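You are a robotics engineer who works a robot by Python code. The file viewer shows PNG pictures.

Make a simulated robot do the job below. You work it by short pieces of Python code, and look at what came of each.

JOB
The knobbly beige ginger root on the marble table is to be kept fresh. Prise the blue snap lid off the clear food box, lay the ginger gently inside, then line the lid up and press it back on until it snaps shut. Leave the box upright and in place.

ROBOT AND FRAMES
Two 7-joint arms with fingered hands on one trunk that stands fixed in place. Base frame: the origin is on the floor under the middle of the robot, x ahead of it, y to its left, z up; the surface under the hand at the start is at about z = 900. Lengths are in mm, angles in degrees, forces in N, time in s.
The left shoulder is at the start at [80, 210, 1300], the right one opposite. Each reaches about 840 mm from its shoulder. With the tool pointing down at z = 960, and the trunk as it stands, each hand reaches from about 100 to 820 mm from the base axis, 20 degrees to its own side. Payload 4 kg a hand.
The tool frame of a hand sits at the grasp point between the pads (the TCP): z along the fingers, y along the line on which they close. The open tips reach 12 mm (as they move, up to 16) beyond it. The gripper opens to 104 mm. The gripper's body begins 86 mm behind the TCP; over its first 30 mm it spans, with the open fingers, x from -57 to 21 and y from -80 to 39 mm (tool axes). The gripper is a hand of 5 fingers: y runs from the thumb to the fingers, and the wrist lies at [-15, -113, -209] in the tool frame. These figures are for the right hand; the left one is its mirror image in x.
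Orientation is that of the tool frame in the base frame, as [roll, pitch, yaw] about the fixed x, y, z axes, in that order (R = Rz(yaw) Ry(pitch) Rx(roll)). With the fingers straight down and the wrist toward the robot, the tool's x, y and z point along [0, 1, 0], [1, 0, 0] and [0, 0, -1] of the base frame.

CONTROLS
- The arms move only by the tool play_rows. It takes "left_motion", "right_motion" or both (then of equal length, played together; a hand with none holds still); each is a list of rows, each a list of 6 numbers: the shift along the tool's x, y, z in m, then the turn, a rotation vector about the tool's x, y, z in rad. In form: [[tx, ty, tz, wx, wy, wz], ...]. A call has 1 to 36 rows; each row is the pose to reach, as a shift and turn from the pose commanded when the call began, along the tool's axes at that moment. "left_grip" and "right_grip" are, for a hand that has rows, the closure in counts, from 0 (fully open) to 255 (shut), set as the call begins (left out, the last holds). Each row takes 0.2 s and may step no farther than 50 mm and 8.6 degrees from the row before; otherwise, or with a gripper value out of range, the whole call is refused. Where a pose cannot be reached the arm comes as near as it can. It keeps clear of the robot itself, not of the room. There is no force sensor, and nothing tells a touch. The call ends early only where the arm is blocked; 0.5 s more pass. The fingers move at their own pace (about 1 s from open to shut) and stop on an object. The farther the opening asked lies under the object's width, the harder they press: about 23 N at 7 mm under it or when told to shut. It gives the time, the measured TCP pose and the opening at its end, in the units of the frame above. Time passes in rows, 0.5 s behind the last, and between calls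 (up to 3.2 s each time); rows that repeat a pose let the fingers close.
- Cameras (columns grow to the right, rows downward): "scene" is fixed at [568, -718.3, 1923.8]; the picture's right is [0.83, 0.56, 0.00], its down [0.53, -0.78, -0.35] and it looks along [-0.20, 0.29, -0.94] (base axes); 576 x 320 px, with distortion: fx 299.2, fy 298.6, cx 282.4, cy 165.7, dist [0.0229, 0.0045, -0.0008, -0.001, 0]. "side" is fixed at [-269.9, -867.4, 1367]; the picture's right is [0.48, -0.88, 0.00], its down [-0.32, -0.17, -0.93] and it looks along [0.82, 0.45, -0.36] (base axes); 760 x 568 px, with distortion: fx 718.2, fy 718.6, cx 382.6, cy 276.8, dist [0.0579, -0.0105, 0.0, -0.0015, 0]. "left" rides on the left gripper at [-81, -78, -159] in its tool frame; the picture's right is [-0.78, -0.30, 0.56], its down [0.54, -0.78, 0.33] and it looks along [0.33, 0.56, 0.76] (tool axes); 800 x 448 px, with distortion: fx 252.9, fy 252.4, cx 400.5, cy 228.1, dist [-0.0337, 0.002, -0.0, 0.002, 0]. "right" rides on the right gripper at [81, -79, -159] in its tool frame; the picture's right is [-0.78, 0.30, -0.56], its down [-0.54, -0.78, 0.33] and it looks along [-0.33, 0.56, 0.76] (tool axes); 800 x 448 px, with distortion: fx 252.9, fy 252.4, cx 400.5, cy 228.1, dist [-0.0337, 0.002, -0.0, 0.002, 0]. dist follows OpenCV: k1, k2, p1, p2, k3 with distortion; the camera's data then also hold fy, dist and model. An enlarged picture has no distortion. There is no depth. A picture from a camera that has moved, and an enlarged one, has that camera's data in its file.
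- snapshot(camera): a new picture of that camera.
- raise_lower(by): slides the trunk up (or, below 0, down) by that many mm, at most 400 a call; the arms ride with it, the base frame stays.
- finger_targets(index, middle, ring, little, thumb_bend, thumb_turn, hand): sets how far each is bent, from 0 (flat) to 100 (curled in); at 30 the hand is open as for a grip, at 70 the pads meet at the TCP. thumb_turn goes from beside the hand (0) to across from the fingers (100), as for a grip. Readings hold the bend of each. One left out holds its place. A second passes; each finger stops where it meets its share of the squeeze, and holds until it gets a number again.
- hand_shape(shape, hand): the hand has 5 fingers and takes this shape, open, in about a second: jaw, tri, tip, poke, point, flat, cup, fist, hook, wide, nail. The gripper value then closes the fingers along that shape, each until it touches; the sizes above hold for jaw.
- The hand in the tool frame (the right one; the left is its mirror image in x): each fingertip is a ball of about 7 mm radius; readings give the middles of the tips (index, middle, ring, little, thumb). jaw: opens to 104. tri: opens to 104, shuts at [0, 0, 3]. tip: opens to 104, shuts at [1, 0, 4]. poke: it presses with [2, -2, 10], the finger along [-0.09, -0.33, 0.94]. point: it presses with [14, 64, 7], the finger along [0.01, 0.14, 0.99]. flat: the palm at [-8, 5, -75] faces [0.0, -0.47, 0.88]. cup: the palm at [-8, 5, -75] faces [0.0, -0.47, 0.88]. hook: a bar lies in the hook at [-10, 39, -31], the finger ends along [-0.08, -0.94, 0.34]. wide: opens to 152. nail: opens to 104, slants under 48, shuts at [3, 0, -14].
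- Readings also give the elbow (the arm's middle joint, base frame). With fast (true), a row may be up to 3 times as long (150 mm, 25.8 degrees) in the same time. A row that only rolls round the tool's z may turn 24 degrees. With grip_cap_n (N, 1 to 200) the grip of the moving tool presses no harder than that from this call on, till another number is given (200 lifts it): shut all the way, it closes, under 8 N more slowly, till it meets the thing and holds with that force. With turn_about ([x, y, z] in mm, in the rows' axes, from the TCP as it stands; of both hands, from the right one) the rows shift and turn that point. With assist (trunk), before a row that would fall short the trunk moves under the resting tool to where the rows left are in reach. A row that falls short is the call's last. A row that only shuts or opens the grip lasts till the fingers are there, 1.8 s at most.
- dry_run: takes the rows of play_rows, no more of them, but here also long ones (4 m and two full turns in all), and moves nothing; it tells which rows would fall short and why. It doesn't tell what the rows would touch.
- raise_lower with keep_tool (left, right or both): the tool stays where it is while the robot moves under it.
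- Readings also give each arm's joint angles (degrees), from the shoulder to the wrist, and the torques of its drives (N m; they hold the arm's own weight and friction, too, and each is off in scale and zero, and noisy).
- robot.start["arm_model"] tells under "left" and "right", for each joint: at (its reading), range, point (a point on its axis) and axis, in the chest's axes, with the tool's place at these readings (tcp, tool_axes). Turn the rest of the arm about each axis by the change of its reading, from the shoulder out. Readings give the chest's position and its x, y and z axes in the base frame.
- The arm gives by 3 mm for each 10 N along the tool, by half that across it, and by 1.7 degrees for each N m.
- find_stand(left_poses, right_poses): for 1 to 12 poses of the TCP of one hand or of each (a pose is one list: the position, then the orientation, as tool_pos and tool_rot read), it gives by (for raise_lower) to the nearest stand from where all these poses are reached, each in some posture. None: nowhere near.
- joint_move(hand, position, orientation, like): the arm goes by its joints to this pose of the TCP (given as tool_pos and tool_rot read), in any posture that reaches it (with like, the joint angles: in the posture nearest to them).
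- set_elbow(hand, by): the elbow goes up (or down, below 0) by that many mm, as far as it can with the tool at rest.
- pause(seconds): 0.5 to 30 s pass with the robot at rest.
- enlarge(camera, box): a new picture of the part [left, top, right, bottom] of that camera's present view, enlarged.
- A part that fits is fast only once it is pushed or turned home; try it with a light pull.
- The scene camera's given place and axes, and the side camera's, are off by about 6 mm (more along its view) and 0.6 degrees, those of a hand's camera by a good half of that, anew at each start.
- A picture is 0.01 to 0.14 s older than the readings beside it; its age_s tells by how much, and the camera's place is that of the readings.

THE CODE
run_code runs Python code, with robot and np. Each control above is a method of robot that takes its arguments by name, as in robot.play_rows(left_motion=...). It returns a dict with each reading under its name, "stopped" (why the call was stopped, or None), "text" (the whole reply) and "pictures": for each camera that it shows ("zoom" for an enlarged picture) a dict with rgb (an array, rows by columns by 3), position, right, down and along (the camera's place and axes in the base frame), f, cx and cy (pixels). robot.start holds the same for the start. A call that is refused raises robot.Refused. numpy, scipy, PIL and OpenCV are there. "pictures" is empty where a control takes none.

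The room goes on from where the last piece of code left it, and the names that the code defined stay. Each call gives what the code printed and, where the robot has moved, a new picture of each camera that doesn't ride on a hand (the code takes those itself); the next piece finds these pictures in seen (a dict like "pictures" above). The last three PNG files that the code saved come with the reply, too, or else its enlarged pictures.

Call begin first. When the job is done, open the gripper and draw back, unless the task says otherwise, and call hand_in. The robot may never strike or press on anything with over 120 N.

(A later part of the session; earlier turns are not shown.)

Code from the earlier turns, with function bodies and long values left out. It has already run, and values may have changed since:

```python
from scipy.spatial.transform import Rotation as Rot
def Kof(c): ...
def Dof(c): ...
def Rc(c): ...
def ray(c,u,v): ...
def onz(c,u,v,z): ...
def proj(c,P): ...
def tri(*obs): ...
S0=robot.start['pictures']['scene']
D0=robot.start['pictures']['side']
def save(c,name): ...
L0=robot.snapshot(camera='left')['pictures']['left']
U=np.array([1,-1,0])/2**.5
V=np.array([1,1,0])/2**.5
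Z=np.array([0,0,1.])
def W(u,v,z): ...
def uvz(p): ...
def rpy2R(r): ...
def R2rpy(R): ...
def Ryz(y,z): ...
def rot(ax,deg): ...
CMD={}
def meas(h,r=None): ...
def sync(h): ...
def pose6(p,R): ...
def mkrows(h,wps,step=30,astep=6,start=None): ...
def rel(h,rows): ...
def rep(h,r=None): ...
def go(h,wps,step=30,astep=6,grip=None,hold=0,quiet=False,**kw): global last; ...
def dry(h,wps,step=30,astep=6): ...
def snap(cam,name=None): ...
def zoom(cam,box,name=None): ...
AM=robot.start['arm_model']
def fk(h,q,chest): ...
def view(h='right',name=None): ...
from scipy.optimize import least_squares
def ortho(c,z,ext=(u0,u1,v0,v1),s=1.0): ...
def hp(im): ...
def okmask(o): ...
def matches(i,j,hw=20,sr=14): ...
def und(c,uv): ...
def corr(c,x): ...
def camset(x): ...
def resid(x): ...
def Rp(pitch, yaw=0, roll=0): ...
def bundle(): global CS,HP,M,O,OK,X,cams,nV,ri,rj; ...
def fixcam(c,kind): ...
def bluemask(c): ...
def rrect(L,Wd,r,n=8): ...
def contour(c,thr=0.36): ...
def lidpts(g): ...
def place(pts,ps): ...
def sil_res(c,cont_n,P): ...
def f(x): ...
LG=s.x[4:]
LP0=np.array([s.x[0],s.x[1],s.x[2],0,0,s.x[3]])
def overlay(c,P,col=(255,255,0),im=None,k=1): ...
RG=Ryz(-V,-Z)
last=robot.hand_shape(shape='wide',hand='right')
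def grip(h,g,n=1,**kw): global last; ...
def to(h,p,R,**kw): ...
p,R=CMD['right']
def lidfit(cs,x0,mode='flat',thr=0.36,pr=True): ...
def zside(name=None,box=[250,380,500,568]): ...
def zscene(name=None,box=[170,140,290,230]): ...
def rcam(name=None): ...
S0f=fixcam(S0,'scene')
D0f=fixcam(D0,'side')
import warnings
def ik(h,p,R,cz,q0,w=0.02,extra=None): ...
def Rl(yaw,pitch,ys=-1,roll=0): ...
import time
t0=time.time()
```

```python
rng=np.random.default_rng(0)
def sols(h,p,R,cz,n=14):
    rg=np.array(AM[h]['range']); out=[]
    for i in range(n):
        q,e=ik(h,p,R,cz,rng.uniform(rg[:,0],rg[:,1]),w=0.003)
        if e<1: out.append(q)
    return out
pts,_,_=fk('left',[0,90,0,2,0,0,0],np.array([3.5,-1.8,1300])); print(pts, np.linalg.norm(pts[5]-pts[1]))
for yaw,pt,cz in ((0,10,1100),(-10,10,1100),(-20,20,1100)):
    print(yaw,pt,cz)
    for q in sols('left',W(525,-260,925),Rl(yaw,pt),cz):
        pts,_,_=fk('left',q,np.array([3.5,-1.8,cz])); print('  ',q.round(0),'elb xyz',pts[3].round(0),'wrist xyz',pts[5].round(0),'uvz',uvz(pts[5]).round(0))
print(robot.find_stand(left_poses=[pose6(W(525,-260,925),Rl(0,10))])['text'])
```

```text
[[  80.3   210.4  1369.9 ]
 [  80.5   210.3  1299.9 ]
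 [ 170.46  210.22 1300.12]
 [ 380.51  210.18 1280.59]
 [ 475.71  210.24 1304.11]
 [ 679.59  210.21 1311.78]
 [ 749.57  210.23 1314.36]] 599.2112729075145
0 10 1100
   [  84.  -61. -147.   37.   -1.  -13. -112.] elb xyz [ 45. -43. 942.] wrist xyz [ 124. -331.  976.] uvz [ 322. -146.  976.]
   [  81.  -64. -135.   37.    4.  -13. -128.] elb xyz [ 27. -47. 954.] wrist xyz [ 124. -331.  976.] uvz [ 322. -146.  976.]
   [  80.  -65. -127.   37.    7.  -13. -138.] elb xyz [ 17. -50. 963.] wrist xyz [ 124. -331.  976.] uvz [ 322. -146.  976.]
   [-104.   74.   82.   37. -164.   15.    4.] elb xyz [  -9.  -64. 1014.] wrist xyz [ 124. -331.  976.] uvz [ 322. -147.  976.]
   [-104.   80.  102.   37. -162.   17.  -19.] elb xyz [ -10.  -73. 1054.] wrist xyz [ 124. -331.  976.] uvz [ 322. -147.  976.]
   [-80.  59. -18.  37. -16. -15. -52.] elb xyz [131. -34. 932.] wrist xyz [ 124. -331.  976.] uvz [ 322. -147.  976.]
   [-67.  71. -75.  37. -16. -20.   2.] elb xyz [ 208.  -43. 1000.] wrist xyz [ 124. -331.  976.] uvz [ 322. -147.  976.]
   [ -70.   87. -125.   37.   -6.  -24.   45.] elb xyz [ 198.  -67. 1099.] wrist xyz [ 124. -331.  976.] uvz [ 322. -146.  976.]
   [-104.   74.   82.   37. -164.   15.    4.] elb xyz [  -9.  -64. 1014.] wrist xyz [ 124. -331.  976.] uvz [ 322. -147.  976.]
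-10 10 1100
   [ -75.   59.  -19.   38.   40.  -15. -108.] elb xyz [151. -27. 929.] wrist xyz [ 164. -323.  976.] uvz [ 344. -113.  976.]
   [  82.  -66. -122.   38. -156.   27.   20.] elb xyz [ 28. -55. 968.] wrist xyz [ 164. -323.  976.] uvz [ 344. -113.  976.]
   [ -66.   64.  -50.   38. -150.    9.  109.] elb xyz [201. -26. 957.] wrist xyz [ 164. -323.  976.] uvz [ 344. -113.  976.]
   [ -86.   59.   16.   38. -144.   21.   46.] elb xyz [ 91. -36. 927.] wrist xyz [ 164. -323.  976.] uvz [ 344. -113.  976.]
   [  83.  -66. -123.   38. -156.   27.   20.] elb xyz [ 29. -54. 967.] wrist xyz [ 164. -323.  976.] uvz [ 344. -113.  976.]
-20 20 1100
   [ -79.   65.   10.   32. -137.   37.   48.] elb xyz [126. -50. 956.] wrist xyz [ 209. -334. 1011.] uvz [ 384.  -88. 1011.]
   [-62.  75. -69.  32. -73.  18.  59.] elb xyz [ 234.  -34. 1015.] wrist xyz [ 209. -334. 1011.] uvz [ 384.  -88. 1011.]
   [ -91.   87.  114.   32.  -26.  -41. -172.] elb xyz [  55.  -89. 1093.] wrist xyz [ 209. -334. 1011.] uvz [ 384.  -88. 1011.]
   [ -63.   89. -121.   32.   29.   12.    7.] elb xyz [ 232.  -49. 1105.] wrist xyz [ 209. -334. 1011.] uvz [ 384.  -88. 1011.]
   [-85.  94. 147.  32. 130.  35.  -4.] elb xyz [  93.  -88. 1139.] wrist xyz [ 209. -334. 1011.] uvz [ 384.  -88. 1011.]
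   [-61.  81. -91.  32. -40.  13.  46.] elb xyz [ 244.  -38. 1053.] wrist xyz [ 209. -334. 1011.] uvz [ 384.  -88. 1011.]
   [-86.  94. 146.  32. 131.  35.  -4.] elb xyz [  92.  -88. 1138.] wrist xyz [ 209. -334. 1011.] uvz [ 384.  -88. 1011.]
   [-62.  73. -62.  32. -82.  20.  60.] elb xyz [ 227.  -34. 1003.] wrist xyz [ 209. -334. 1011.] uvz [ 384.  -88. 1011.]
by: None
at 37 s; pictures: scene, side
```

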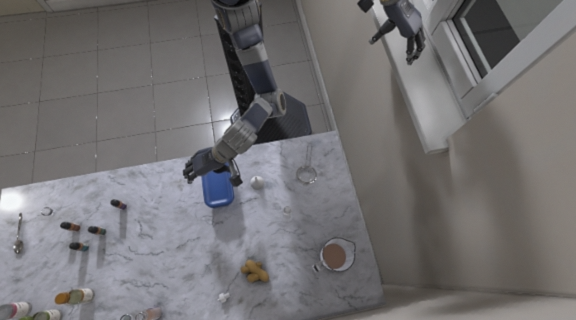

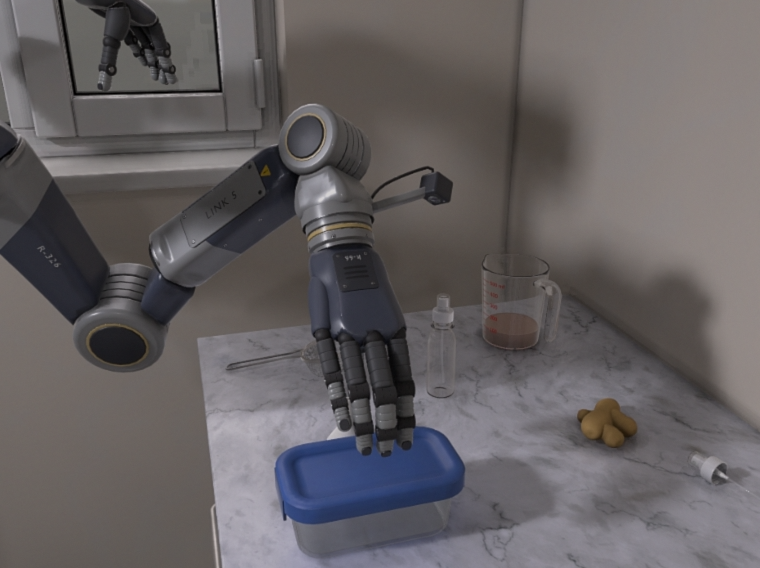

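```python
def segd(a,b,c,d,n=12):
    A=a+(b-a)*np.linspace(0,1,n)[:,None]; Bq=c+(d-c)*np.linspace(0,1,n)[:,None]
    return np.linalg.norm(A[:,None]-Bq[None],axis=2).min()
def caps(h,q,cz):
    pts,t,R=fk(h,q,np.array([3.5,-1.8,cz])); m=1 if h=='right' else -1
    cam=t+R@np.array([81*m,-79,-159]); kn=t+R@np.array([-15*m,20,-80])
    return {'sh':(pts[0],pts[1],55),'ua':(pts[1],pts[3],45),'el':(pts[3],pts[3],55),'fa':(pts[3],pts[5],45),'wr':(pts[5],pts[6],48),'hand':(pts[6],kn,42),'cam':(cam,cam,25)}
def clear(ql,qr,cz):
    A=caps('left',ql,cz);Bq=caps('right',qr,cz); 
    Bq['chest']=(np.array([0,-150,cz+60.]),np.array([0,150,cz+60.]),60); Bq['col']=(np.array([0,0,300.]),np.array([0,0,cz+60.]),70)
    return sorted([(round(segd(a[0],a[1],b[0],b[1])-a[2]-b[2]),ka,kb) for ka,a in A.items() for kb,b in Bq.items() if not(ka in('sh',) and kb=='chest')])[:3]
RGp=Ryz(V,-Z)
for cz in (1120,1170):
    print('cz',cz)
    ql,e=ik('left',W(525,-260,922),Rl(0,15),cz,[-67,71,-75,37,-16,-20,2]); print('L',ql.round(0),e,uvz(fk('left',ql,np.array([3.5,-1.8,cz]))[0][3]).round(0))
    for nm,R in (('+V',RGp),('-V',RG)):
        for q in sorted(sols('right',W(565,-260,961),R,cz,n=16),key=lambda q:q[1]):
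            pts,_,_=fk('right',q,np.array([3.5,-1.8,cz])); print(nm,q.round(0),'elb',uvz(pts[3]).round(0),clear(ql,q,cz))
```

```text
cz 1120
L [-68.  72. -77.  34.  -6. -19.  -2.] 0.004989870725850095 [ 178.  112. 1025.]
+V [ 49. 109. 108.  69.  79. 115.  24.] elb [ 487.  -93. 1227.] [(12, 'ua', 'chest'), (41, 'fa', 'sh'), (50, 'fa', 'ua')]
+V [ 107.  121. -132.   69.   -7.   82.   67.] elb [ 309. -319. 1288.] [(12, 'ua', 'chest'), (41, 'fa', 'sh'), (51, 'fa', 'ua')]
-V [  33.   52.   27.  101.  111.  115. -148.] elb [423. -37. 921.] [(-54, 'fa', 'ua'), (-6, 'wr', 'ua'), (12, 'ua', 'chest')]
-V [  33.   52.   27.  101.  -69. -115.   32.] elb [423. -37. 921.] [(-54, 'fa', 'ua'), (-6, 'wr', 'ua'), (12, 'ua', 'chest')]
-V [  33.   52.   27.  101.  -69. -115.   32.] elb [423. -37. 921.] [(-54, 'fa', 'ua'), (-6, 'wr', 'ua'), (12, 'ua', 'chest')]
-V [  30.   53.   32.  101.  108.  112. -149.] elb [425. -22. 927.] [(-49, 'fa', 'ua'), (3, 'wr', 'ua'), (12, 'ua', 'chest')]
-V [  27.   55.   36.  101.  106.  110. -150.] elb [426.  -8. 934.] [(-44, 'fa', 'ua'), (11, 'wr', 'ua'), (12, 'ua', 'chest')]
-V [  26.   55.   37.  101.  -75. -108.   30.] elb [426.  -2. 937.] [(-42, 'fa', 'ua'), (12, 'ua', 'chest'), (15, 'wr', 'ua')]
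-V [ 16.  64.  53. 101. -87. -96.  28.] elb [429.  53. 981.] [(-21, 'fa', 'ua'), (12, 'ua', 'chest'), (41, 'fa', 'sh')]
-V [   7.   80.   70.  101. -101.  -79.   29.] elb [ 426.  104. 1060.] [(7, 'fa', 'ua'), (12, 'ua', 'chest'), (41, 'fa', 'sh')]
-V [   6.   84.   74.  101. -105.  -74.   30.] elb [ 423.  112. 1085.] [(12, 'ua', 'chest'), (15, 'fa', 'ua'), (41, 'fa', 'sh')]
-V [   5.  119.  104.  101.   33.   46. -127.] elb [ 393.   90. 1269.] [(12, 'ua', 'chest'), (41, 'fa', 'sh'), (45, 'hand', 'hand')]
-V [ 101.  123. -109.  101.   91.  -91.  128.] elb [ 327. -309. 1289.] [(12, 'ua', 'chest'), (41, 'fa', 'sh'), (45, 'hand', 'hand')]
cz 1170
L [-72.  67. -70.  26. -28. -14.  13.] 0.014877457743013273 [ 160.   98. 1046.]
+V [ -72.  -66.  129.   70.   91. -115.  -83.] elb [ 312. -339. 1037.] [(12, 'ua', 'chest'), (41, 'ua', 'col'), (55, 'wr', 'ua')]
+V [-72. -66. 129.  70. -89. 115.  97.] elb [ 312. -339. 1037.] [(12, 'ua', 'chest'), (41, 'ua', 'col'), (55, 'wr', 'ua')]
+V [ -72.  -66.  129.   70.   91. -115.  -83.] elb [ 312. -339. 1037.] [(12, 'ua', 'chest'), (41, 'ua', 'col'), (55, 'wr', 'ua')]
+V [-72. -66. 129.  70. -89. 115.  97.] elb [ 312. -339. 1037.] [(12, 'ua', 'chest'), (41, 'ua', 'col'), (55, 'wr', 'ua')]
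+V [ 48. 100. 104.  70.  88. 115.  21.] elb [ 501.  -89. 1226.] [(12, 'ua', 'chest'), (41, 'ua', 'col'), (63, 'el', 'col')]
+V [ 107.  115. -132.   70.  -11.   77.   65.] elb [ 317. -333. 1310.] [(12, 'ua', 'chest'), (41, 'ua', 'col'), (63, 'el', 'col')]
-V [  37.   41.   22.  101.  121.  115. -139.] elb [387. -59. 933.] [(-47, 'fa', 'ua'), (-13, 'wr', 'ua'), (12, 'ua', 'chest')]
-V [  37.   41.   22.  101.  -59. -115.   41.] elb [387. -59. 933.] [(-47, 'fa', 'ua'), (-13, 'wr', 'ua'), (12, 'ua', 'chest')]
-V [  37.   41.   22.  101.  -59. -115.   41.] elb [387. -59. 933.] [(-47, 'fa', 'ua'), (-13, 'wr', 'ua'), (12, 'ua', 'chest')]
-V [  18.   51.   49.  101.  -75. -100.   34.] elb [400.  24. 973.] [(-15, 'fa', 'ua'), (12, 'ua', 'chest'), (41, 'ua', 'col')]
-V [ 12.  58.  59. 101. -82. -92.  33.] elb [ 406.   57. 1003.] [(1, 'fa', 'ua'), (12, 'ua', 'chest'), (41, 'ua', 'col')]
-V [   5.   77.   80.  101.   81.   71. -147.] elb [ 415.  113. 1102.] [(12, 'ua', 'chest'), (41, 'ua', 'col'), (43, 'fa', 'ua')]
-V [   4.   82.   84.  101.   76.   66. -146.] elb [ 416.  119. 1130.] [(12, 'ua', 'chest'), (41, 'ua', 'col'), (45, 'hand', 'hand')]
-V [   3.   91.   91.  101. -112.  -58.   37.] elb [ 416.  123. 1177.] [(12, 'ua', 'chest'), (41, 'ua', 'col'), (45, 'hand', 'hand')]
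-V [ 104.   96.  -95.  101. -113.  108.  -52.] elb [ 339. -358. 1205.] [(12, 'ua', 'chest'), (41, 'ua', 'col'), (45, 'hand', 'hand')]
-V [ 103.  104. -102.  101. -106.  100.  -49.] elb [ 341. -348. 1247.] [(12, 'ua', 'chest'), (41, 'ua', 'col'), (45, 'hand', 'hand')]
-V [  10.  117.  115.  101.   29.   37. -119.] elb [ 409.   76. 1315.] [(12, 'ua', 'chest'), (41, 'ua', 'col'), (45, 'hand', 'hand')]
-V [  94.  124. -124.  101.  -88.   79.  -46.] elb [ 351. -285. 1348.] [(12, 'ua', 'chest'), (41, 'ua', 'col'), (45, 'hand', 'hand')]
at 37 s; pictures: none, as the robot has not moved
```

```python
def jpath(h,qa,qb,cz,n=8):
    for s in np.linspace(0,1,n+1):
        q=np.array(qa)*(1-s)+np.array(qb)*s; pts,t,R=fk(h,q,np.array([3.5,-1.8,cz])); m=1 if h=='right' else -1
        print(round(s,2),'tcp',uvz(t).round(0),'z',uvz(R[:,2]).round(2),'wr',uvz(pts[5]).round(0),'elb',uvz(pts[3]).round(0),'cam',uvz(t+R@np.array([81*m,-79,-159])).round(0))
qr,e=ik('right',W(570,-260,1150),RG,1300,[101,114,-108,101,80,-92,128]); print(qr,e)
jpath('right',last['right_joint angles'],qr,1300)
ql,e=ik('left',W(440,-250,1080),Rl(0,15),1300,[-62,67,-70,60,-28,-14,13]); print(ql,e)
jpath('left',last['left_joint angles'],ql,1300)
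print(clear(ql,qr,1300))
```

```text
[ 102.7   118.34 -102.73   99.05   87.1   -96.73  126.71] 0.001211971824922463
0.0 tcp [ 572. -260. 1033.] z [ 0.01 -0.   -1.  ] wr [ 557. -146. 1242.] elb [ 356.  -37. 1046.] cam [ 653. -181. 1192.]
0.12 tcp [ 679. -213. 1136.] z [ 0.4   0.11 -0.91] wr [ 563. -125. 1325.] elb [ 405.  -62. 1078.] cam [ 675. -142. 1317.]
0.25 tcp [ 734. -157. 1253.] z [ 0.63  0.23 -0.74] wr [ 552. -102. 1397.] elb [ 443. -101. 1117.] cam [ 662.  -98. 1425.]
0.38 tcp [ 746.  -95. 1340.] z [ 0.71  0.33 -0.63] wr [ 534.  -74. 1446.] elb [ 466. -151. 1164.] cam [ 634.  -48. 1493.]
0.5 tcp [ 737.  -42. 1366.] z [ 0.67  0.38 -0.64] wr [ 521.  -45. 1467.] elb [ 471. -204. 1217.] cam [ 615.   -1. 1513.]
0.62 tcp [ 724.  -26. 1333.] z [ 0.56  0.34 -0.75] wr [ 522.  -27. 1459.] elb [ 456. -255. 1274.] cam [ 618.   26. 1488.]
0.75 tcp [ 702.  -65. 1264.] z [ 0.4   0.21 -0.89] wr [ 535.  -32. 1430.] elb [ 424. -295. 1333.] cam [ 640.   11. 1432.]
0.88 tcp [ 656. -153. 1194.] z [ 0.2   0.07 -0.98] wr [ 552.  -72. 1393.] elb [ 380. -319. 1392.] cam [ 661.  -59. 1365.]
1.0 tcp [ 570. -260. 1150.] z [ 0. -0. -1.] wr [ 555. -147. 1359.] elb [ 328. -323. 1447.] cam [ 651. -181. 1309.]
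[-60.1   63.1  -78.31  59.48 -14.02 -35.37  -0.45] 0.005994973933617136
0.0 tcp [ 385.  304. 1261.] z [ 0.  0. -1.] wr [ 294.  234. 1470.] elb [ 118.  421. 1313.] cam [ 387.  191. 1420.]
0.12 tcp [ 436.  262. 1240.] z [ 0.06  0.08 -0.99] wr [ 319.  197. 1438.] elb [ 143.  393. 1294.] cam [ 403.  139. 1388.]
0.25 tcp [ 479.  212. 1220.] z [ 0.15  0.18 -0.97] wr [ 337.  153. 1403.] elb [ 164.  362. 1274.] cam [ 409.   83. 1349.]
0.38 tcp [ 512.  153. 1200.] z [ 0.26  0.28 -0.92] wr [ 347.  105. 1365.] elb [ 179.  328. 1254.] cam [ 405.   28. 1304.]
0.5 tcp [ 533.   85. 1180.] z [ 0.41  0.35 -0.84] wr [ 346.   53. 1324.] elb [ 188.  293. 1235.] cam [ 390.  -25. 1254.]
0.62 tcp [ 540.    9. 1159.] z [ 0.57  0.37 -0.73] wr [ 335.    1. 1282.] elb [ 192.  257. 1216.] cam [ 367.  -72. 1200.]
0.75 tcp [ 528.  -75. 1137.] z [ 0.74  0.33 -0.59] wr [ 314.  -50. 1238.] elb [ 190.  221. 1197.] cam [ 337. -112. 1146.]
0.88 tcp [ 496. -163. 1111.] z [ 0.88  0.21 -0.42] wr [ 283.  -96. 1194.] elb [ 183.  187. 1179.] cam [ 303. -145. 1093.]
1.0 tcp [ 440. -250. 1080.] z [ 0.97 -0.   -0.26] wr [ 242. -137. 1149.] elb [ 170.  155. 1161.] cam [ 265. -171. 1043.]
[(12, 'ua', 'chest'), (52, 'fa', 'sh'), (60, 'wr', 'sh')]
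at 37 s; pictures: none, as the robot has not moved
```

```python
def jm(h,p,R,like=None):
    global last
    a=dict(hand=h,position=[float(x) for x in p],orientation=[float(x) for x in R2rpy(R)])
    if like is not None: a['like']=[float(x) for x in like]
    last=robot.joint_move(**a); CMD[h]=(np.array(p,float),R); rep(h); return last
to('right',W(575,-260,1080),RG)
jm('right',W(570,-260,1150),RG,qr)
for yaw,pt in ((0,10),(0,15),(0,20),(-5,15),(-10,15)):
    print(yaw,pt,robot.find_stand(left_poses=[pose6(W(525,-260,922),Rl(yaw,pt))])['text'])
```

```text
right t 37.9 uvz [ 578.06 -257.88 1079.4 ] err [ 3.06  2.12 -0.6 ] aerr [-0.4  0.4  0.1] w 125.8 stop None
   q [26.9, 44.6, 36.1, 99.2, -65.8, -106.8, 39.6] elb [ 389.12  -20.15 1074.4 ] tau [-0.5, 7.83, -2.26, 3.82, -0.41, 0.95, 0.07] chest z 1300.5
Traceback (most recent call last):
  File "code22", line 8, in <module>
    jm('right',W(570,-260,1150),RG,qr)
    ~~^^^^^^^^^^^^^^^^^^^^^^^^^^^^^^^^
  File "code22", line 6, in jm
    last=robot.joint_move(**a); CMD[h]=(np.array(p,float),R); rep(h); return last
Refused: it found no way there; nothing moved
at 38 s; pictures: scene, side
```

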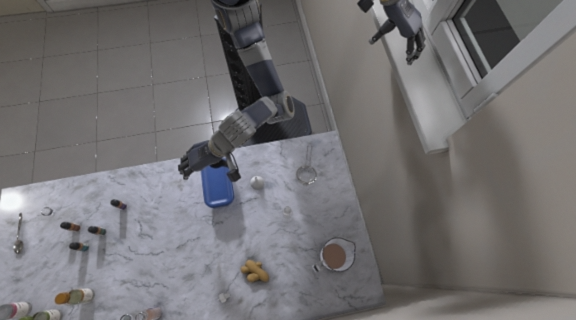

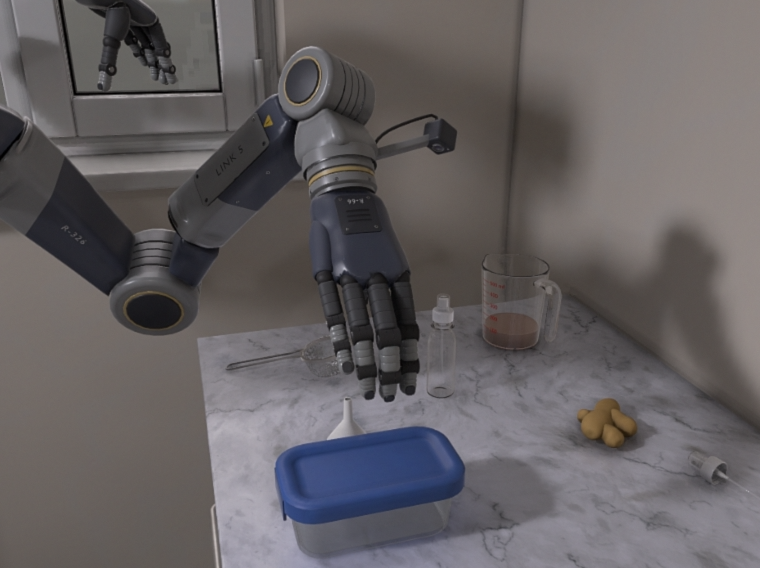

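```python
def jgo(h,q):
    cz=last['chest position'][2]; _,t,R=fk(h,q,np.array([3.5,-1.8,cz])); return jm(h,t,R,q)
qa=np.array(last['right_joint angles'])
for s in (0.3,0.65):
    jgo('right',qa*(1-s)+qr*s)
jm('right',W(570,-260,1150),RG,qr)
for yaw,pt in ((0,10),(0,15),(0,20),(-5,15),(-10,15)):
    print(yaw,pt,robot.find_stand(left_poses=[pose6(W(525,-260,922),Rl(yaw,pt))])['text'])
```

```text
right t 41.6 uvz [ 731.43 -150.61 1353.6 ] err [-0.1   0.73  0.35] aerr [-0.07  0.35 -0.06] w 125.8 stop None
   q [-9.0, 110.2, 71.0, 99.4, -81.5, -46.4, 20.2] elb [ 352.42  148.92 1393.  ] tau [-0.62, 8.21, -6.16, -1.47, 0.32, 1.24, -0.04] chest z 1298.0
Traceback (most recent call last):
  File "code23", line 6, in <module>
    jgo('right',qa*(1-s)+qr*s)
    ~~~^^^^^^^^^^^^^^^^^^^^^^^
  File "code23", line 3, in jgo
    cz=last['chest position'][2]; _,t,R=fk(h,q,np.array([3.5,-1.8,cz])); return jm(h,t,R,q)
                                                                                ~~^^^^^^^^^
  File "code22", line 6, in jm
    last=robot.joint_move(**a); CMD[h]=(np.array(p,float),R); rep(h); return last
Refused: it found no way there; nothing moved
at 42 s; pictures: scene, side
```

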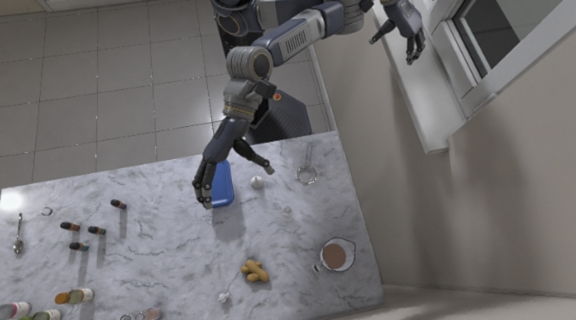

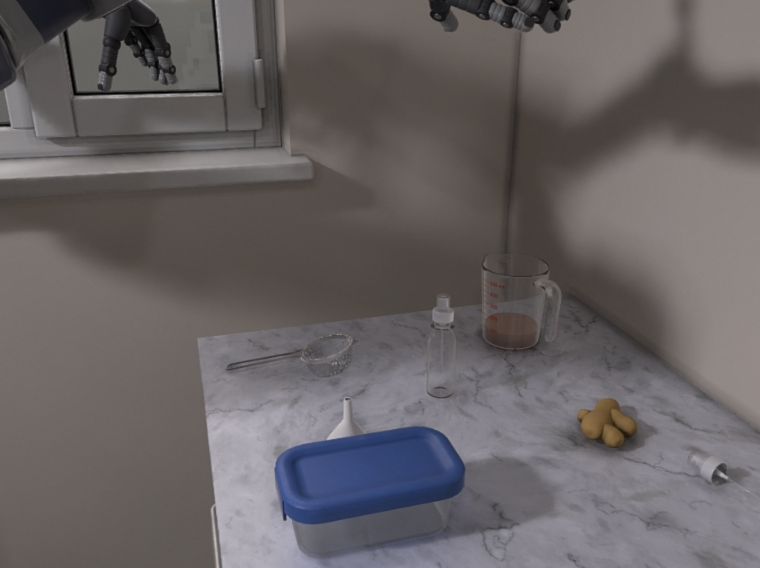

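```python
sync('right')
r=dry('right',(W(570,-260,1150),RG))
if 'every row' in r['text']: go('right',(W(570,-260,1150),RG))
for yaw,pt in ((0,10),(0,15),(0,20),(-5,15),(-10,15)):
    print(yaw,pt,robot.find_stand(left_poses=[pose6(W(525,-260,922),Rl(yaw,pt))])['text'])
```

```text
10 every row is in reach
right fingertips at the last pose, as now bent (base frame): [[175.0, -641.0, 1153.0], [163.0, -630.0, 1150.0], [150.0, -618.0, 1154.0], [142.0, -605.0, 1174.0], [269.0, -539.0, 1153.0]]
right t 44.7 uvz [ 569.72 -262.97 1149.1 ] err [-0.28 -2.97 -0.9 ] aerr [0.1 0.  0.1] w 125.8 stop None
   q [4.8, 94.0, 80.3, 99.7, -114.4, -66.9, 32.2] elb [ 421.58  118.51 1314.8 ] tau [0.13, 8.77, -5.83, 0.29, -0.27, 1.0, -0.06] chest z 1297.5
0 10 by: -200.0
0 15 by: -200.0
0 20 by: -200.0
-5 15 by: -200.0
-10 15 by: -200.0
at 45 s; pictures: scene, side
```

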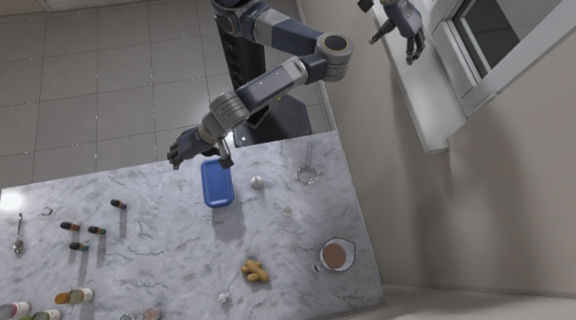

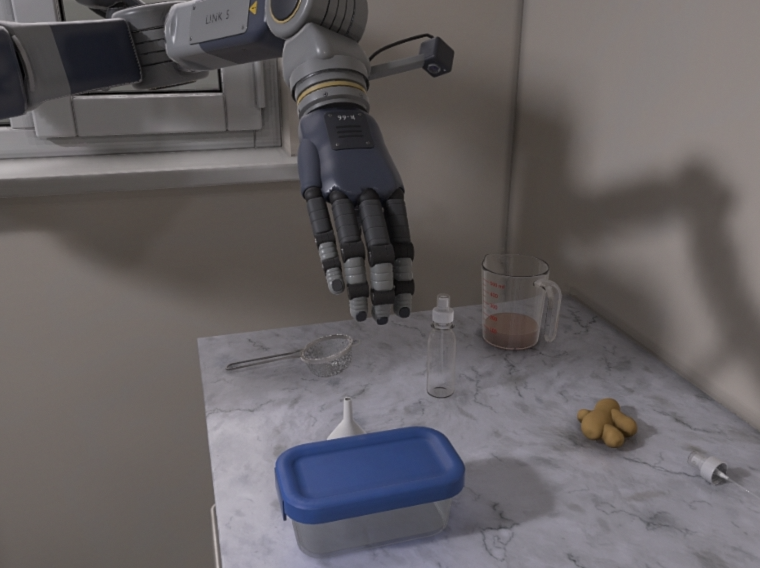

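```python
def clear2(ql,qr,cz):
    A=caps('left',ql,cz);Bq=caps('right',qr,cz); Bq['col']=(np.array([0,0,300.]),np.array([0,0,cz+60.]),70)
    return sorted([(round(segd(a[0],a[1],b[0],b[1])-a[2]-b[2]),ka,kb) for ka,a in A.items() for kb,b in Bq.items()])[:2]
qR=np.array(last['right_joint angles']); qa=np.array(last['left_joint angles'])
def chk(qs,cz=1298,n=4):
    for qa,qb in zip(qs[:-1],qs[1:]):
        for s in np.linspace(0,1,n+1)[1:]:
            q=np.array(qa)*(1-s)+np.array(qb)*s; pts,t,R=fk('left',q,np.array([3.5,-1.8,cz]))
            print('tcp',uvz(t).round(0),'wr',uvz(pts[5]).round(0),'elb',uvz(pts[3]).round(0),'cam',uvz(t+R@np.array([-81,-79,-159])).round(0),clear2(q,qR,cz))
        print()
qb=[-18,62,-58,92,35,-85,55]; qc=[-42,48,-66,80,5,-45,20]; qd=[-60,57,-72,58,-18,-33,3]
chk([qa,qb,qc,qd])
```

```text
tcp [ 409.  256. 1217.] wr [ 303.  214. 1426.] elb [ 131.  405. 1270.] cam [ 387.  152. 1381.] [(1, 'cam', 'el'), (11, 'cam', 'fa')]
tcp [ 422.  202. 1177.] wr [ 305.  190. 1384.] elb [ 139.  386. 1228.] cam [ 379.  112. 1345.] [(-30, 'cam', 'ua'), (-29, 'cam', 'el')]
tcp [ 425.  143. 1140.] wr [ 301.  163. 1342.] elb [ 139.  363. 1187.] cam [ 362.   72. 1311.] [(-58, 'cam', 'ua'), (-9, 'hand', 'el')]
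tcp [ 417.   83. 1108.] wr [ 290.  134. 1303.] elb [ 133.  339. 1148.] cam [ 337.   34. 1279.] [(-38, 'cam', 'ua'), (-2, 'wr', 'ua')]

tcp [ 433.   31. 1088.] wr [ 291.   92. 1269.] elb [ 136.  312. 1133.] cam [ 321.  -14. 1242.] [(-12, 'wr', 'ua'), (-7, 'fa', 'ua')]
tcp [ 438.  -24. 1068.] wr [ 284.   50. 1234.] elb [ 136.  285. 1119.] cam [ 297.  -58. 1198.] [(-5, 'wr', 'ua'), (-2, 'fa', 'ua')]
tcp [ 431.  -82. 1048.] wr [ 268.    8. 1198.] elb [ 132.  259. 1105.] cam [ 265.  -96. 1150.] [(18, 'wr', 'ua'), (21, 'fa', 'ua')]
tcp [ 409. -144. 1029.] wr [ 244.  -32. 1161.] elb [ 125.  235. 1092.] cam [ 228. -127. 1100.] [(50, 'wr', 'ua'), (52, 'wr', 'sh')]

tcp [ 421. -163. 1026.] wr [ 246.  -57. 1149.] elb [ 135.  218. 1101.] cam [ 233. -140. 1073.] [(56, 'wr', 'sh'), (59, 'fa', 'sh')]
tcp [ 431. -185. 1028.] wr [ 247.  -81. 1138.] elb [ 143.  200. 1110.] cam [ 240. -151. 1049.] [(63, 'wr', 'sh'), (66, 'fa', 'sh')]
tcp [ 439. -210. 1034.] wr [ 247. -104. 1129.] elb [ 149.  180. 1120.] cam [ 250. -161. 1030.] [(72, 'wr', 'sh'), (74, 'fa', 'sh')]
tcp [ 442. -237. 1043.] wr [ 246. -126. 1121.] elb [ 153.  160. 1130.] cam [ 261. -169. 1017.] [(74, 'ua', 'col'), (78, 'fa', 'sh')]
at 45 s; pictures: none, as the robot has not moved
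```

```python
sync('right')
wp=(W(590,-440,1180),Ryz(rot(Z,15)@-V,-Z))
r=dry('right',wp)
if 'every row' in r['text']: go('right',wp)
qR=np.array(last['right_joint angles'])
qb=[-20,66,-58,88,35,-85,55]
chk([qa,qb,qc,qd])
```

```text
7 every row is in reach
right fingertips at the last pose, as now bent (base frame): [[79.0, -790.0, 1184.0], [64.0, -783.0, 1182.0], [49.0, -774.0, 1186.0], [38.0, -764.0, 1206.0], [144.0, -667.0, 1184.0]]
right t 46.8 uvz [ 592.84 -439.54 1179.7 ] err [ 2.84  0.46 -0.3 ] aerr [-0.26 -0.17 -0.  ] w 125.8 stop None
   q [38.3, 103.7, 87.3, 82.3, -102.0, -57.1, -1.5] elb [ 493.14  -40.02 1370.9 ] tau [0.14, 10.07, -6.14, -0.44, 0.07, 1.28, -0.01] chest z 1300.9
tcp [ 412.  256. 1223.] wr [ 305.  212. 1432.] elb [ 133.  403. 1275.] cam [ 390.  152. 1386.] [(100, 'sh', 'col'), (113, 'ua', 'col')]
tcp [ 430.  203. 1187.] wr [ 311.  187. 1393.] elb [ 144.  383. 1238.] cam [ 386.  111. 1354.] [(96, 'cam', 'ua'), (100, 'sh', 'col')]
tcp [ 438.  145. 1153.] wr [ 310.  158. 1355.] elb [ 148.  360. 1202.] cam [ 374.   70. 1321.] [(59, 'cam', 'ua'), (87, 'cam', 'el')]
tcp [ 436.   86. 1122.] wr [ 304.  128. 1317.] elb [ 146.  335. 1167.] cam [ 354.   29. 1290.] [(33, 'cam', 'ua'), (93, 'cam', 'el')]

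tcp [ 448.   33. 1098.] wr [ 302.   87. 1279.] elb [ 147.  308. 1147.] cam [ 334.  -18. 1248.] [(26, 'cam', 'ua'), (72, 'wr', 'ua')]
tcp [ 448.  -23. 1074.] wr [ 291.   46. 1240.] elb [ 144.  282. 1127.] cam [ 306.  -60. 1202.] [(50, 'cam', 'ua'), (53, 'wr', 'ua')]
tcp [ 436.  -82. 1051.] wr [ 272.    6. 1200.] elb [ 136.  258. 1109.] cam [ 270.  -97. 1152.] [(49, 'wr', 'ua'), (50, 'wr', 'sh')]
tcp [ 409. -144. 1029.] wr [ 244.  -32. 1161.] elb [ 125.  235. 1092.] cam [ 228. -127. 1100.] [(52, 'wr', 'sh'), (55, 'fa', 'sh')]

tcp [ 421. -163. 1026.] wr [ 246.  -57. 1149.] elb [ 135.  218. 1101.] cam [ 233. -140. 1073.] [(56, 'wr', 'sh'), (59, 'fa', 'sh')]
tcp [ 431. -185. 1028.] wr [ 247.  -81. 1138.] elb [ 143.  200. 1110.] cam [ 240. -151. 1049.] [(63, 'wr', 'sh'), (66, 'fa', 'sh')]
tcp [ 439. -210. 1034.] wr [ 247. -104. 1129.] elb [ 149.  180. 1120.] cam [ 250. -161. 1030.] [(72, 'wr', 'sh'), (74, 'fa', 'sh')]
tcp [ 442. -237. 1043.] wr [ 246. -126. 1121.] elb [ 153.  160. 1130.] cam [ 261. -169. 1017.] [(74, 'ua', 'col'), (78, 'fa', 'sh')]
at 47 s; pictures: scene, side
```

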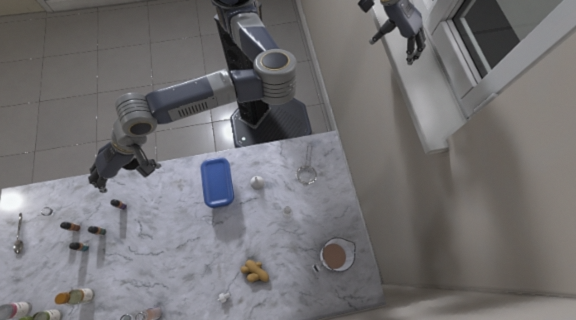

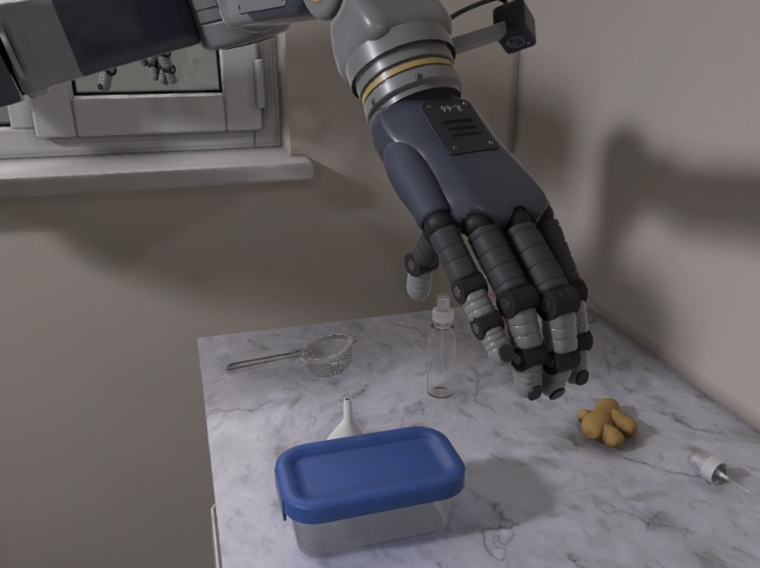

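```python
def qpose(h,q):
    _,t,R=fk(h,q,np.array([3.5,-1.8,last['chest position'][2]])); return (t,R)
def sillclear():
    e=uvz(last['left_elbow']); return np.hypot(max(372-e[1],0),max(e[2]-1111,0))-55
qb=np.array(qb,float);qc=np.array(qc,float);qd=np.array(qd,float)
sync('left')
for q in (qa*.67+qb*.33,qa*.33+qb*.67,qb):
    r=go('left',qpose('left',q)); print('sill clear',sillclear())
    if r['stopped'] or sillclear()<45: break
```

```text
left t 48.6 uvz [ 416.34  238.58 1215.4 ] err [-2.75 -1.27  0.93] aerr [ 0.2   0.09 -0.12] w 103.3 stop None
   q [-4.3, 93.0, -66.7, 85.9, 55.4, -98.9, 69.2] elb [ 122.19  415.35 1307.9 ] tau [0.46, 11.71, 5.11, 2.35, -0.8, 0.44, -0.26] chest z 1297.8
sill clear 141.9000000000001
left t 49.8 uvz [ 434.73  165.46 1166.2 ] err [-1.78  1.39  2.39] aerr [-0.13 -0.23  0.05] w 103.3 stop None
   q [-8.8, 85.1, -70.3, 87.8, 51.5, -87.1, 67.2] elb [ 136.4   395.06 1269.9 ] tau [0.84, 11.81, 5.38, 3.12, -0.78, 0.5, -0.18] chest z 1299.5
sill clear 103.90000000000009
left t 50.9 uvz [ 431.12   87.33 1124.8 ] err [-4.39  1.63  1.16] aerr [-0.    0.05 -0.16] w 103.7 stop None
   q [-13.1, 78.6, -74.0, 90.0, 47.7, -76.6, 65.9] elb [ 147.71  374.98 1234.6 ] tau [0.5, 11.37, 5.5, 3.22, -0.67, 0.64, -0.23] chest z 1300.0
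sill clear 68.59999999999991
at 51 s; pictures: scene, side
```

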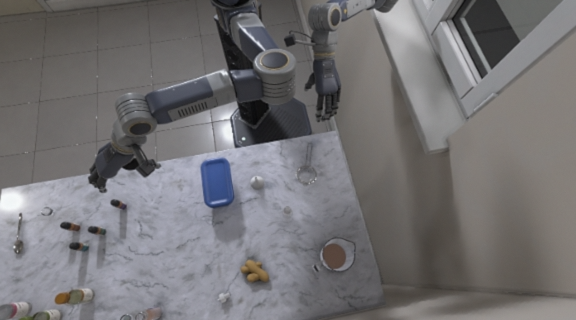

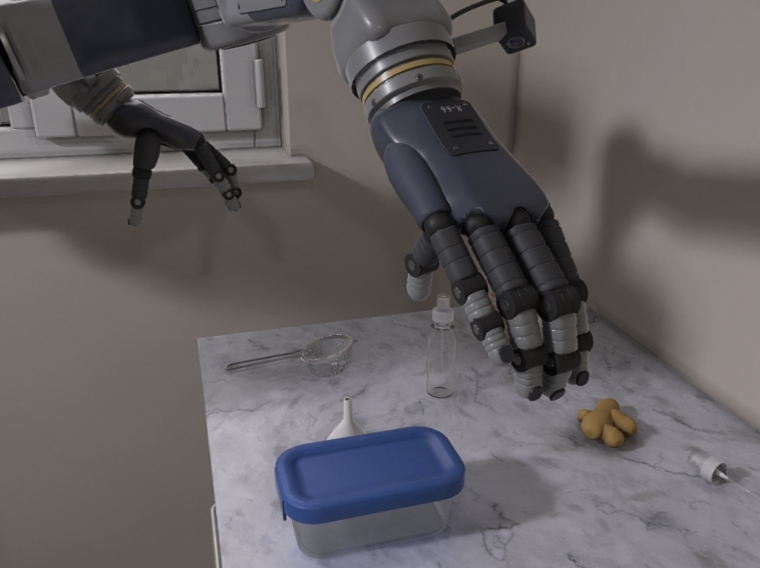

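```python
for q in (qb*.75+qc*.25,qb*.5+qc*.5,qb*.25+qc*.75,qc,qc*.5+qd*.5,qd):
    r=go('left',qpose('left',q)); print('sill clear',sillclear(),clear2(last['left_joint angles'],last['right_joint angles'],1299))
    if r['stopped'] or sillclear()<35: break
snap('left','l.png')
```

```text
left t 52.0 uvz [ 442.72   34.44 1101.6 ] err [-4.92  1.09  1.88] aerr [ 0.36 -0.07 -0.32] w 103.7 stop None
   q [-18.6, 76.7, -79.6, 88.3, 39.8, -67.1, 61.0] elb [ 160.65  354.12 1227.8 ] tau [0.42, 11.63, 5.43, 4.02, -0.87, 0.77, -0.26] chest z 1299.8
sill clear 63.160769472960354 [(24, 'cam', 'ua'), (70, 'cam', 'sh')]
left t 53.1 uvz [ 445.34  -23.48 1078.6 ] err [-3.05 -0.7   2.96] aerr [ 0.08 -0.16 -0.09] w 103.7 stop None
   q [-24.8, 75.5, -85.4, 85.9, 31.3, -57.9, 57.4] elb [ 173.52  324.99 1224.  ] tau [0.03, 11.65, 5.47, 3.82, -0.88, 0.5, -0.16] chest z 1299.6
sill clear 67.38991046976501 [(44, 'cam', 'ua'), (49, 'wr', 'ua')]
left t 54.1 uvz [ 432.33  -79.9  1052.5 ] err [-3.71  2.27  0.13] aerr [ 0.33 -0.24 -0.08] w 103.7 stop None
   q [-30.6, 72.8, -91.3, 83.7, 20.0, -49.7, 54.8] elb [ 181.16  294.58 1211.3 ] tau [0.78, 11.54, 5.9, 4.12, -0.79, 0.56, -0.19] chest z 1301.6
sill clear 71.70375025435165 [(49, 'wr', 'sh'), (50, 'wr', 'ua')]
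left t 55.1 uvz [ 407.15 -145.24 1032.8 ] err [-1.49 -1.64  0.69] aerr [-0.02 -0.05  0.13] w 103.7 stop None
   q [-37.6, 70.9, -95.7, 81.5, 8.4, -43.6, 53.1] elb [ 185.26  263.89 1202.1 ] tau [0.63, 11.48, 5.72, 4.11, -0.9, 0.41, -0.14] chest z 1297.6
sill clear 86.37360238148509 [(46, 'wr', 'sh'), (49, 'fa', 'sh')]
left t 56.5 uvz [ 430.13 -184.91 1028.3 ] err [-1.26  0.39  0.75] aerr [ 0.29  0.12 -0.32] w 103.7 stop None
   q [-48.6, 73.4, -101.9, 69.9, -1.6, -40.8, 45.1] elb [ 200.46  206.12 1219.5 ] tau [0.91, 13.26, 5.46, 3.61, -0.9, -0.01, -0.12] chest z 1301.8
sill clear 143.211716917508 [(64, 'fa', 'sh'), (65, 'wr', 'sh')]
left t 57.9 uvz [ 440.46 -236.81 1050.1 ] err [-1.97 -0.08  3.42] aerr [ 0.2  -0.01 -0.  ] w 103.7 stop None
   q [-59.2, 77.1, -108.1, 60.3, -8.4, -39.2, 35.1] elb [ 197.35  149.98 1241.8 ] tau [-0.21, 13.63, 4.92, 1.79, -0.68, -0.35, -0.13] chest z 1300.2
sill clear 202.68720936920397 [(49, 'fa', 'sh'), (59, 'fa', 'ua')]
at 58 s; pictures: scene, side, l.png
```

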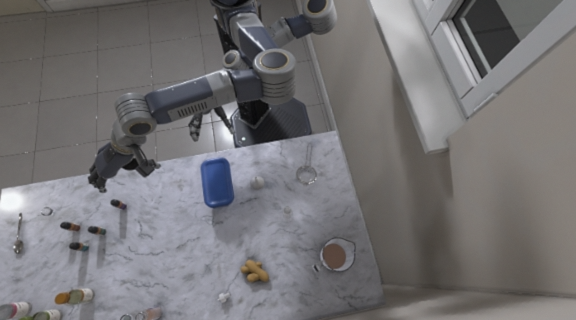

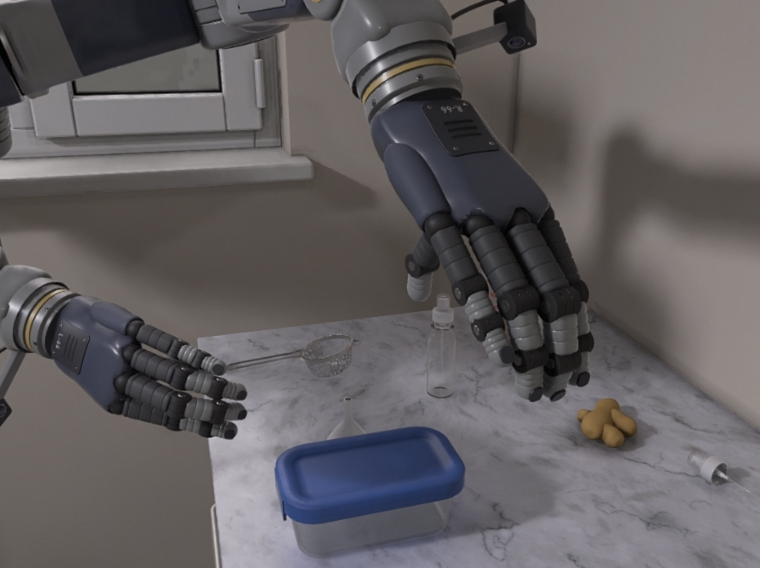

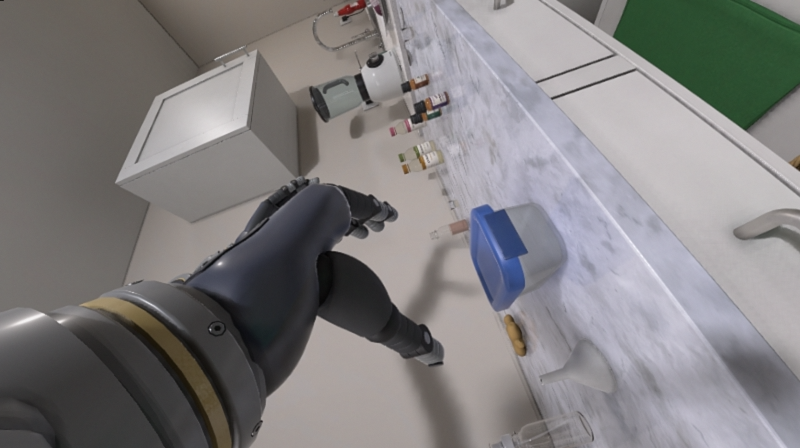

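```python
last=robot.hand_shape(shape='tri',hand='left'); print(last['left_fingertips'],last['left_bend'],last['left_width'])
grip('left',75)
last=robot.finger_targets(hand='left',index=20,middle=20,ring=8,little=5,thumb_bend=20); print(last['left_fingertips'],last['left_bend'],last['left_width'])
last=robot.raise_lower(by=-80); sync('left');sync('right'); rep('left');rep('right')
```

```text
[[-8.6, 57.9, 2.9], [8.7, 58.8, 3.7], [24.5, -6.5, -53.0], [36.7, -9.0, -57.0], [0.6, -59.7, 0.8]] [31.0, 30.0, 93.0, 93.0, 30.0, 97.0] 102.2
left grip 75 w 72.8 tips [[-9.5, 43.8, 3.6], [9.6, 44.0, 4.3], [24.8, -7.5, -55.0], [36.0, -8.1, -61.8], [-0.1, -43.3, 2.9]] bend [42.0, 41.0, 95.0, 96.0, 42.0, 99.0] None
[[-7.0, 69.8, -2.1], [10.6, 75.4, 1.4], [26.6, 2.2, -31.0], [39.2, 0.3, -40.9], [1.9, -66.4, -2.1]] [22.0, 21.0, 80.0, 82.0, 25.0, 99.0] 121.5
left t 62.7 uvz [ 439.33 -234.83  970.2 ] err [0. 0. 0.] aerr [0. 0. 0.] w 123.5 stop None
   q [-59.3, 77.9, -109.2, 60.6, -7.9, -39.4, 36.2] elb [ 195.52  151.39 1163.1 ] tau [-0.25, 13.74, 4.85, 1.69, -0.82, -0.36, -0.07] chest z 1217.6
right t 62.7 uvz [ 590.93 -439.61 1100.5 ] err [0. 0. 0.] aerr [0. 0. 0.] w 125.8 stop None
   q [38.0, 104.2, 87.3, 82.5, -102.6, -57.1, -1.3] elb [ 492.5   -37.41 1293.5 ] tau [-1.01, 9.69, -6.06, -0.24, 0.14, 1.26, -0.03] chest z 1217.6
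at 63 s; pictures: scene, side
```

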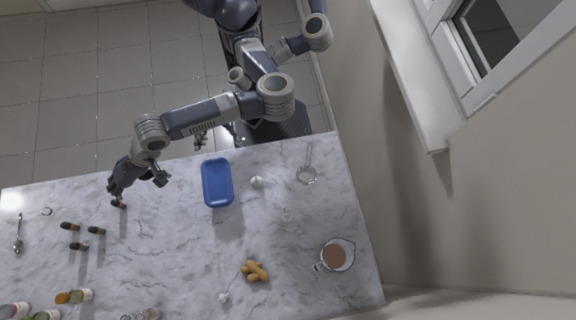

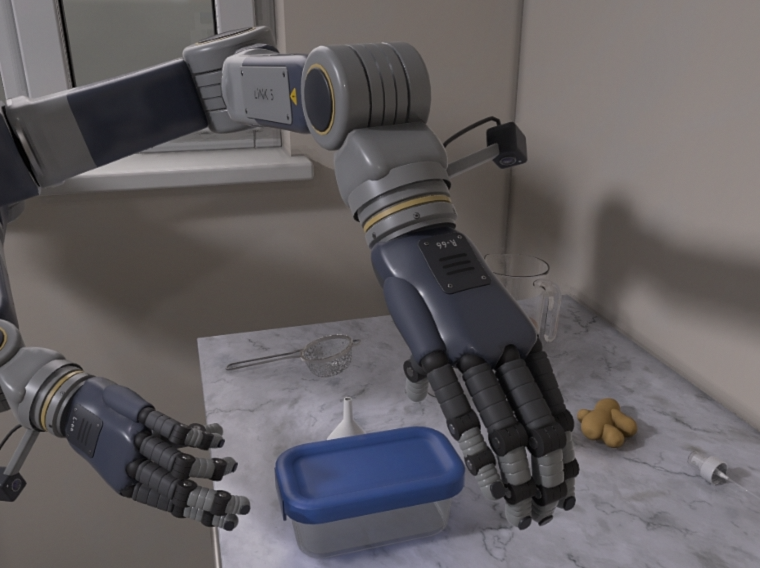

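```python
def ft(h,**k):
    global last
    last=robot.finger_targets(hand=h,**k); print(last[h+'_fingertips'],last[h+'_bend'],last[h+'_width'],last['stopped']); return last
last=robot.pause(seconds=0.5); print(last['left_fingertips'],last['left_bend'],last['left_width'])
last=robot.hand_shape(shape='wide',hand='left'); print(last['left_fingertips'],last['left_bend'],last['left_width'])
ft('left',index=42,middle=42,thumb_bend=42,ring=15,little=8)
last=robot.pause(seconds=0.5); print(last['left_fingertips'],last['left_bend'],last['left_width'])
ft('left',index=24,middle=24,thumb_bend=22)
last=robot.pause(seconds=0.5); print(last['left_fingertips'],last['left_bend'],last['left_width'])
```

```text
[[-6.3, 70.3, -2.7], [10.5, 75.7, 2.1], [29.2, 55.2, -9.9], [45.3, 46.2, -23.8], [2.7, -67.9, -1.8]] [21.0, 20.0, 35.0, 44.0, 24.0, 99.0] 124.1
[[-6.4, 81.7, -14.3], [10.5, 82.7, -11.9], [27.1, 81.9, -16.5], [46.1, 76.0, -36.2], [0.5, -83.1, -14.9]] [15.0, 16.0, 14.0, 1.0, 0.0, 100.0] 149.3
[[-6.5, 51.1, 2.0], [10.7, 49.7, 1.4], [29.9, 80.0, -8.9], [50.2, 71.4, -30.3], [15.6, -50.5, 0.2]] [37.0, 37.0, 15.0, 7.0, 23.0, 100.0] 88.7 None
[[-5.5, 43.0, 4.5], [10.6, 43.8, 3.9], [29.9, 80.0, -8.9], [50.0, 72.1, -31.5], [15.1, -44.2, 0.8]] [42.0, 42.0, 15.0, 7.0, 38.0, 100.0] 74.8
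[[-7.6, 65.9, -0.2], [11.0, 68.8, 1.7], [29.9, 80.0, -8.9], [50.7, 72.2, -31.9], [17.4, -62.9, -2.2]] [26.0, 24.0, 15.0, 6.0, 19.0, 100.0] 115.9 None
[[-6.9, 65.8, 0.0], [11.0, 68.8, 1.7], [29.9, 80.0, -8.9], [50.7, 72.2, -31.9], [17.4, -62.9, -2.2]] [25.0, 24.0, 15.0, 6.0, 19.0, 100.0] 116.4
at 68 s; pictures: scene, side
```

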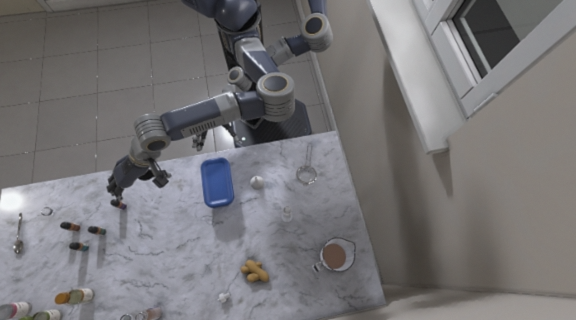

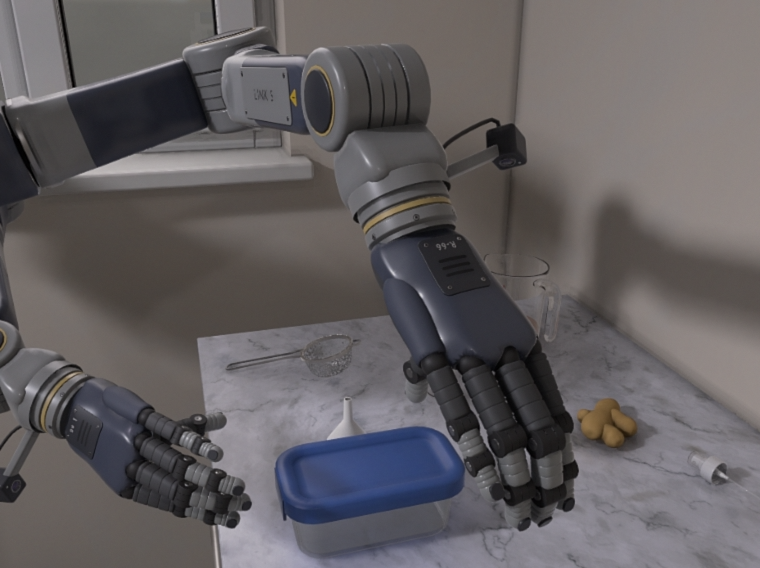

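```python
def st(h): print(last[h+'_fingertips'],last[h+'_bend'],last[h+'_width'])
last=robot.hand_shape(shape='jaw',hand='left'); st('left')
ft('left',index=42,middle=42,thumb_bend=42,ring=15,little=8)
last=robot.pause(seconds=0.5); st('left')
ft('left',index=24,middle=25,thumb_bend=20)
last=robot.pause(seconds=0.5); st('left')
```

```text
[[-5.8, 58.5, 1.6], [10.9, 59.2, 3.2], [26.9, 61.1, -0.3], [42.7, 55.7, -19.3], [-0.5, -60.4, 1.7]] [31.0, 30.0, 29.0, 31.0, 27.0, 98.0] 101.1
[[-5.8, 42.4, 4.0], [11.4, 43.8, 3.9], [29.5, 80.0, -7.7], [47.1, 62.9, -23.2], [-2.5, -45.6, 2.9]] [42.0, 42.0, 15.0, 21.0, 49.0, 97.0] 73.3 None
[[-5.8, 42.4, 4.0], [11.4, 43.8, 3.9], [29.5, 80.0, -7.7], [49.5, 67.7, -28.6], [-2.5, -45.6, 2.9]] [42.0, 42.0, 15.0, 13.0, 49.0, 97.0] 73.3
[[-7.5, 66.8, -1.0], [10.9, 67.7, 3.4], [29.5, 80.0, -7.7], [49.7, 72.3, -31.3], [0.1, -68.3, -1.8]] [24.0, 25.0, 15.0, 8.0, 23.0, 97.0] 119.8 None
[[-7.5, 66.8, -1.0], [10.9, 67.7, 3.4], [29.5, 80.0, -7.7], [49.7, 72.3, -31.3], [0.1, -68.3, -1.8]] [24.0, 25.0, 15.0, 8.0, 22.0, 98.0] 120.5
at 72 s; pictures: scene, side
```

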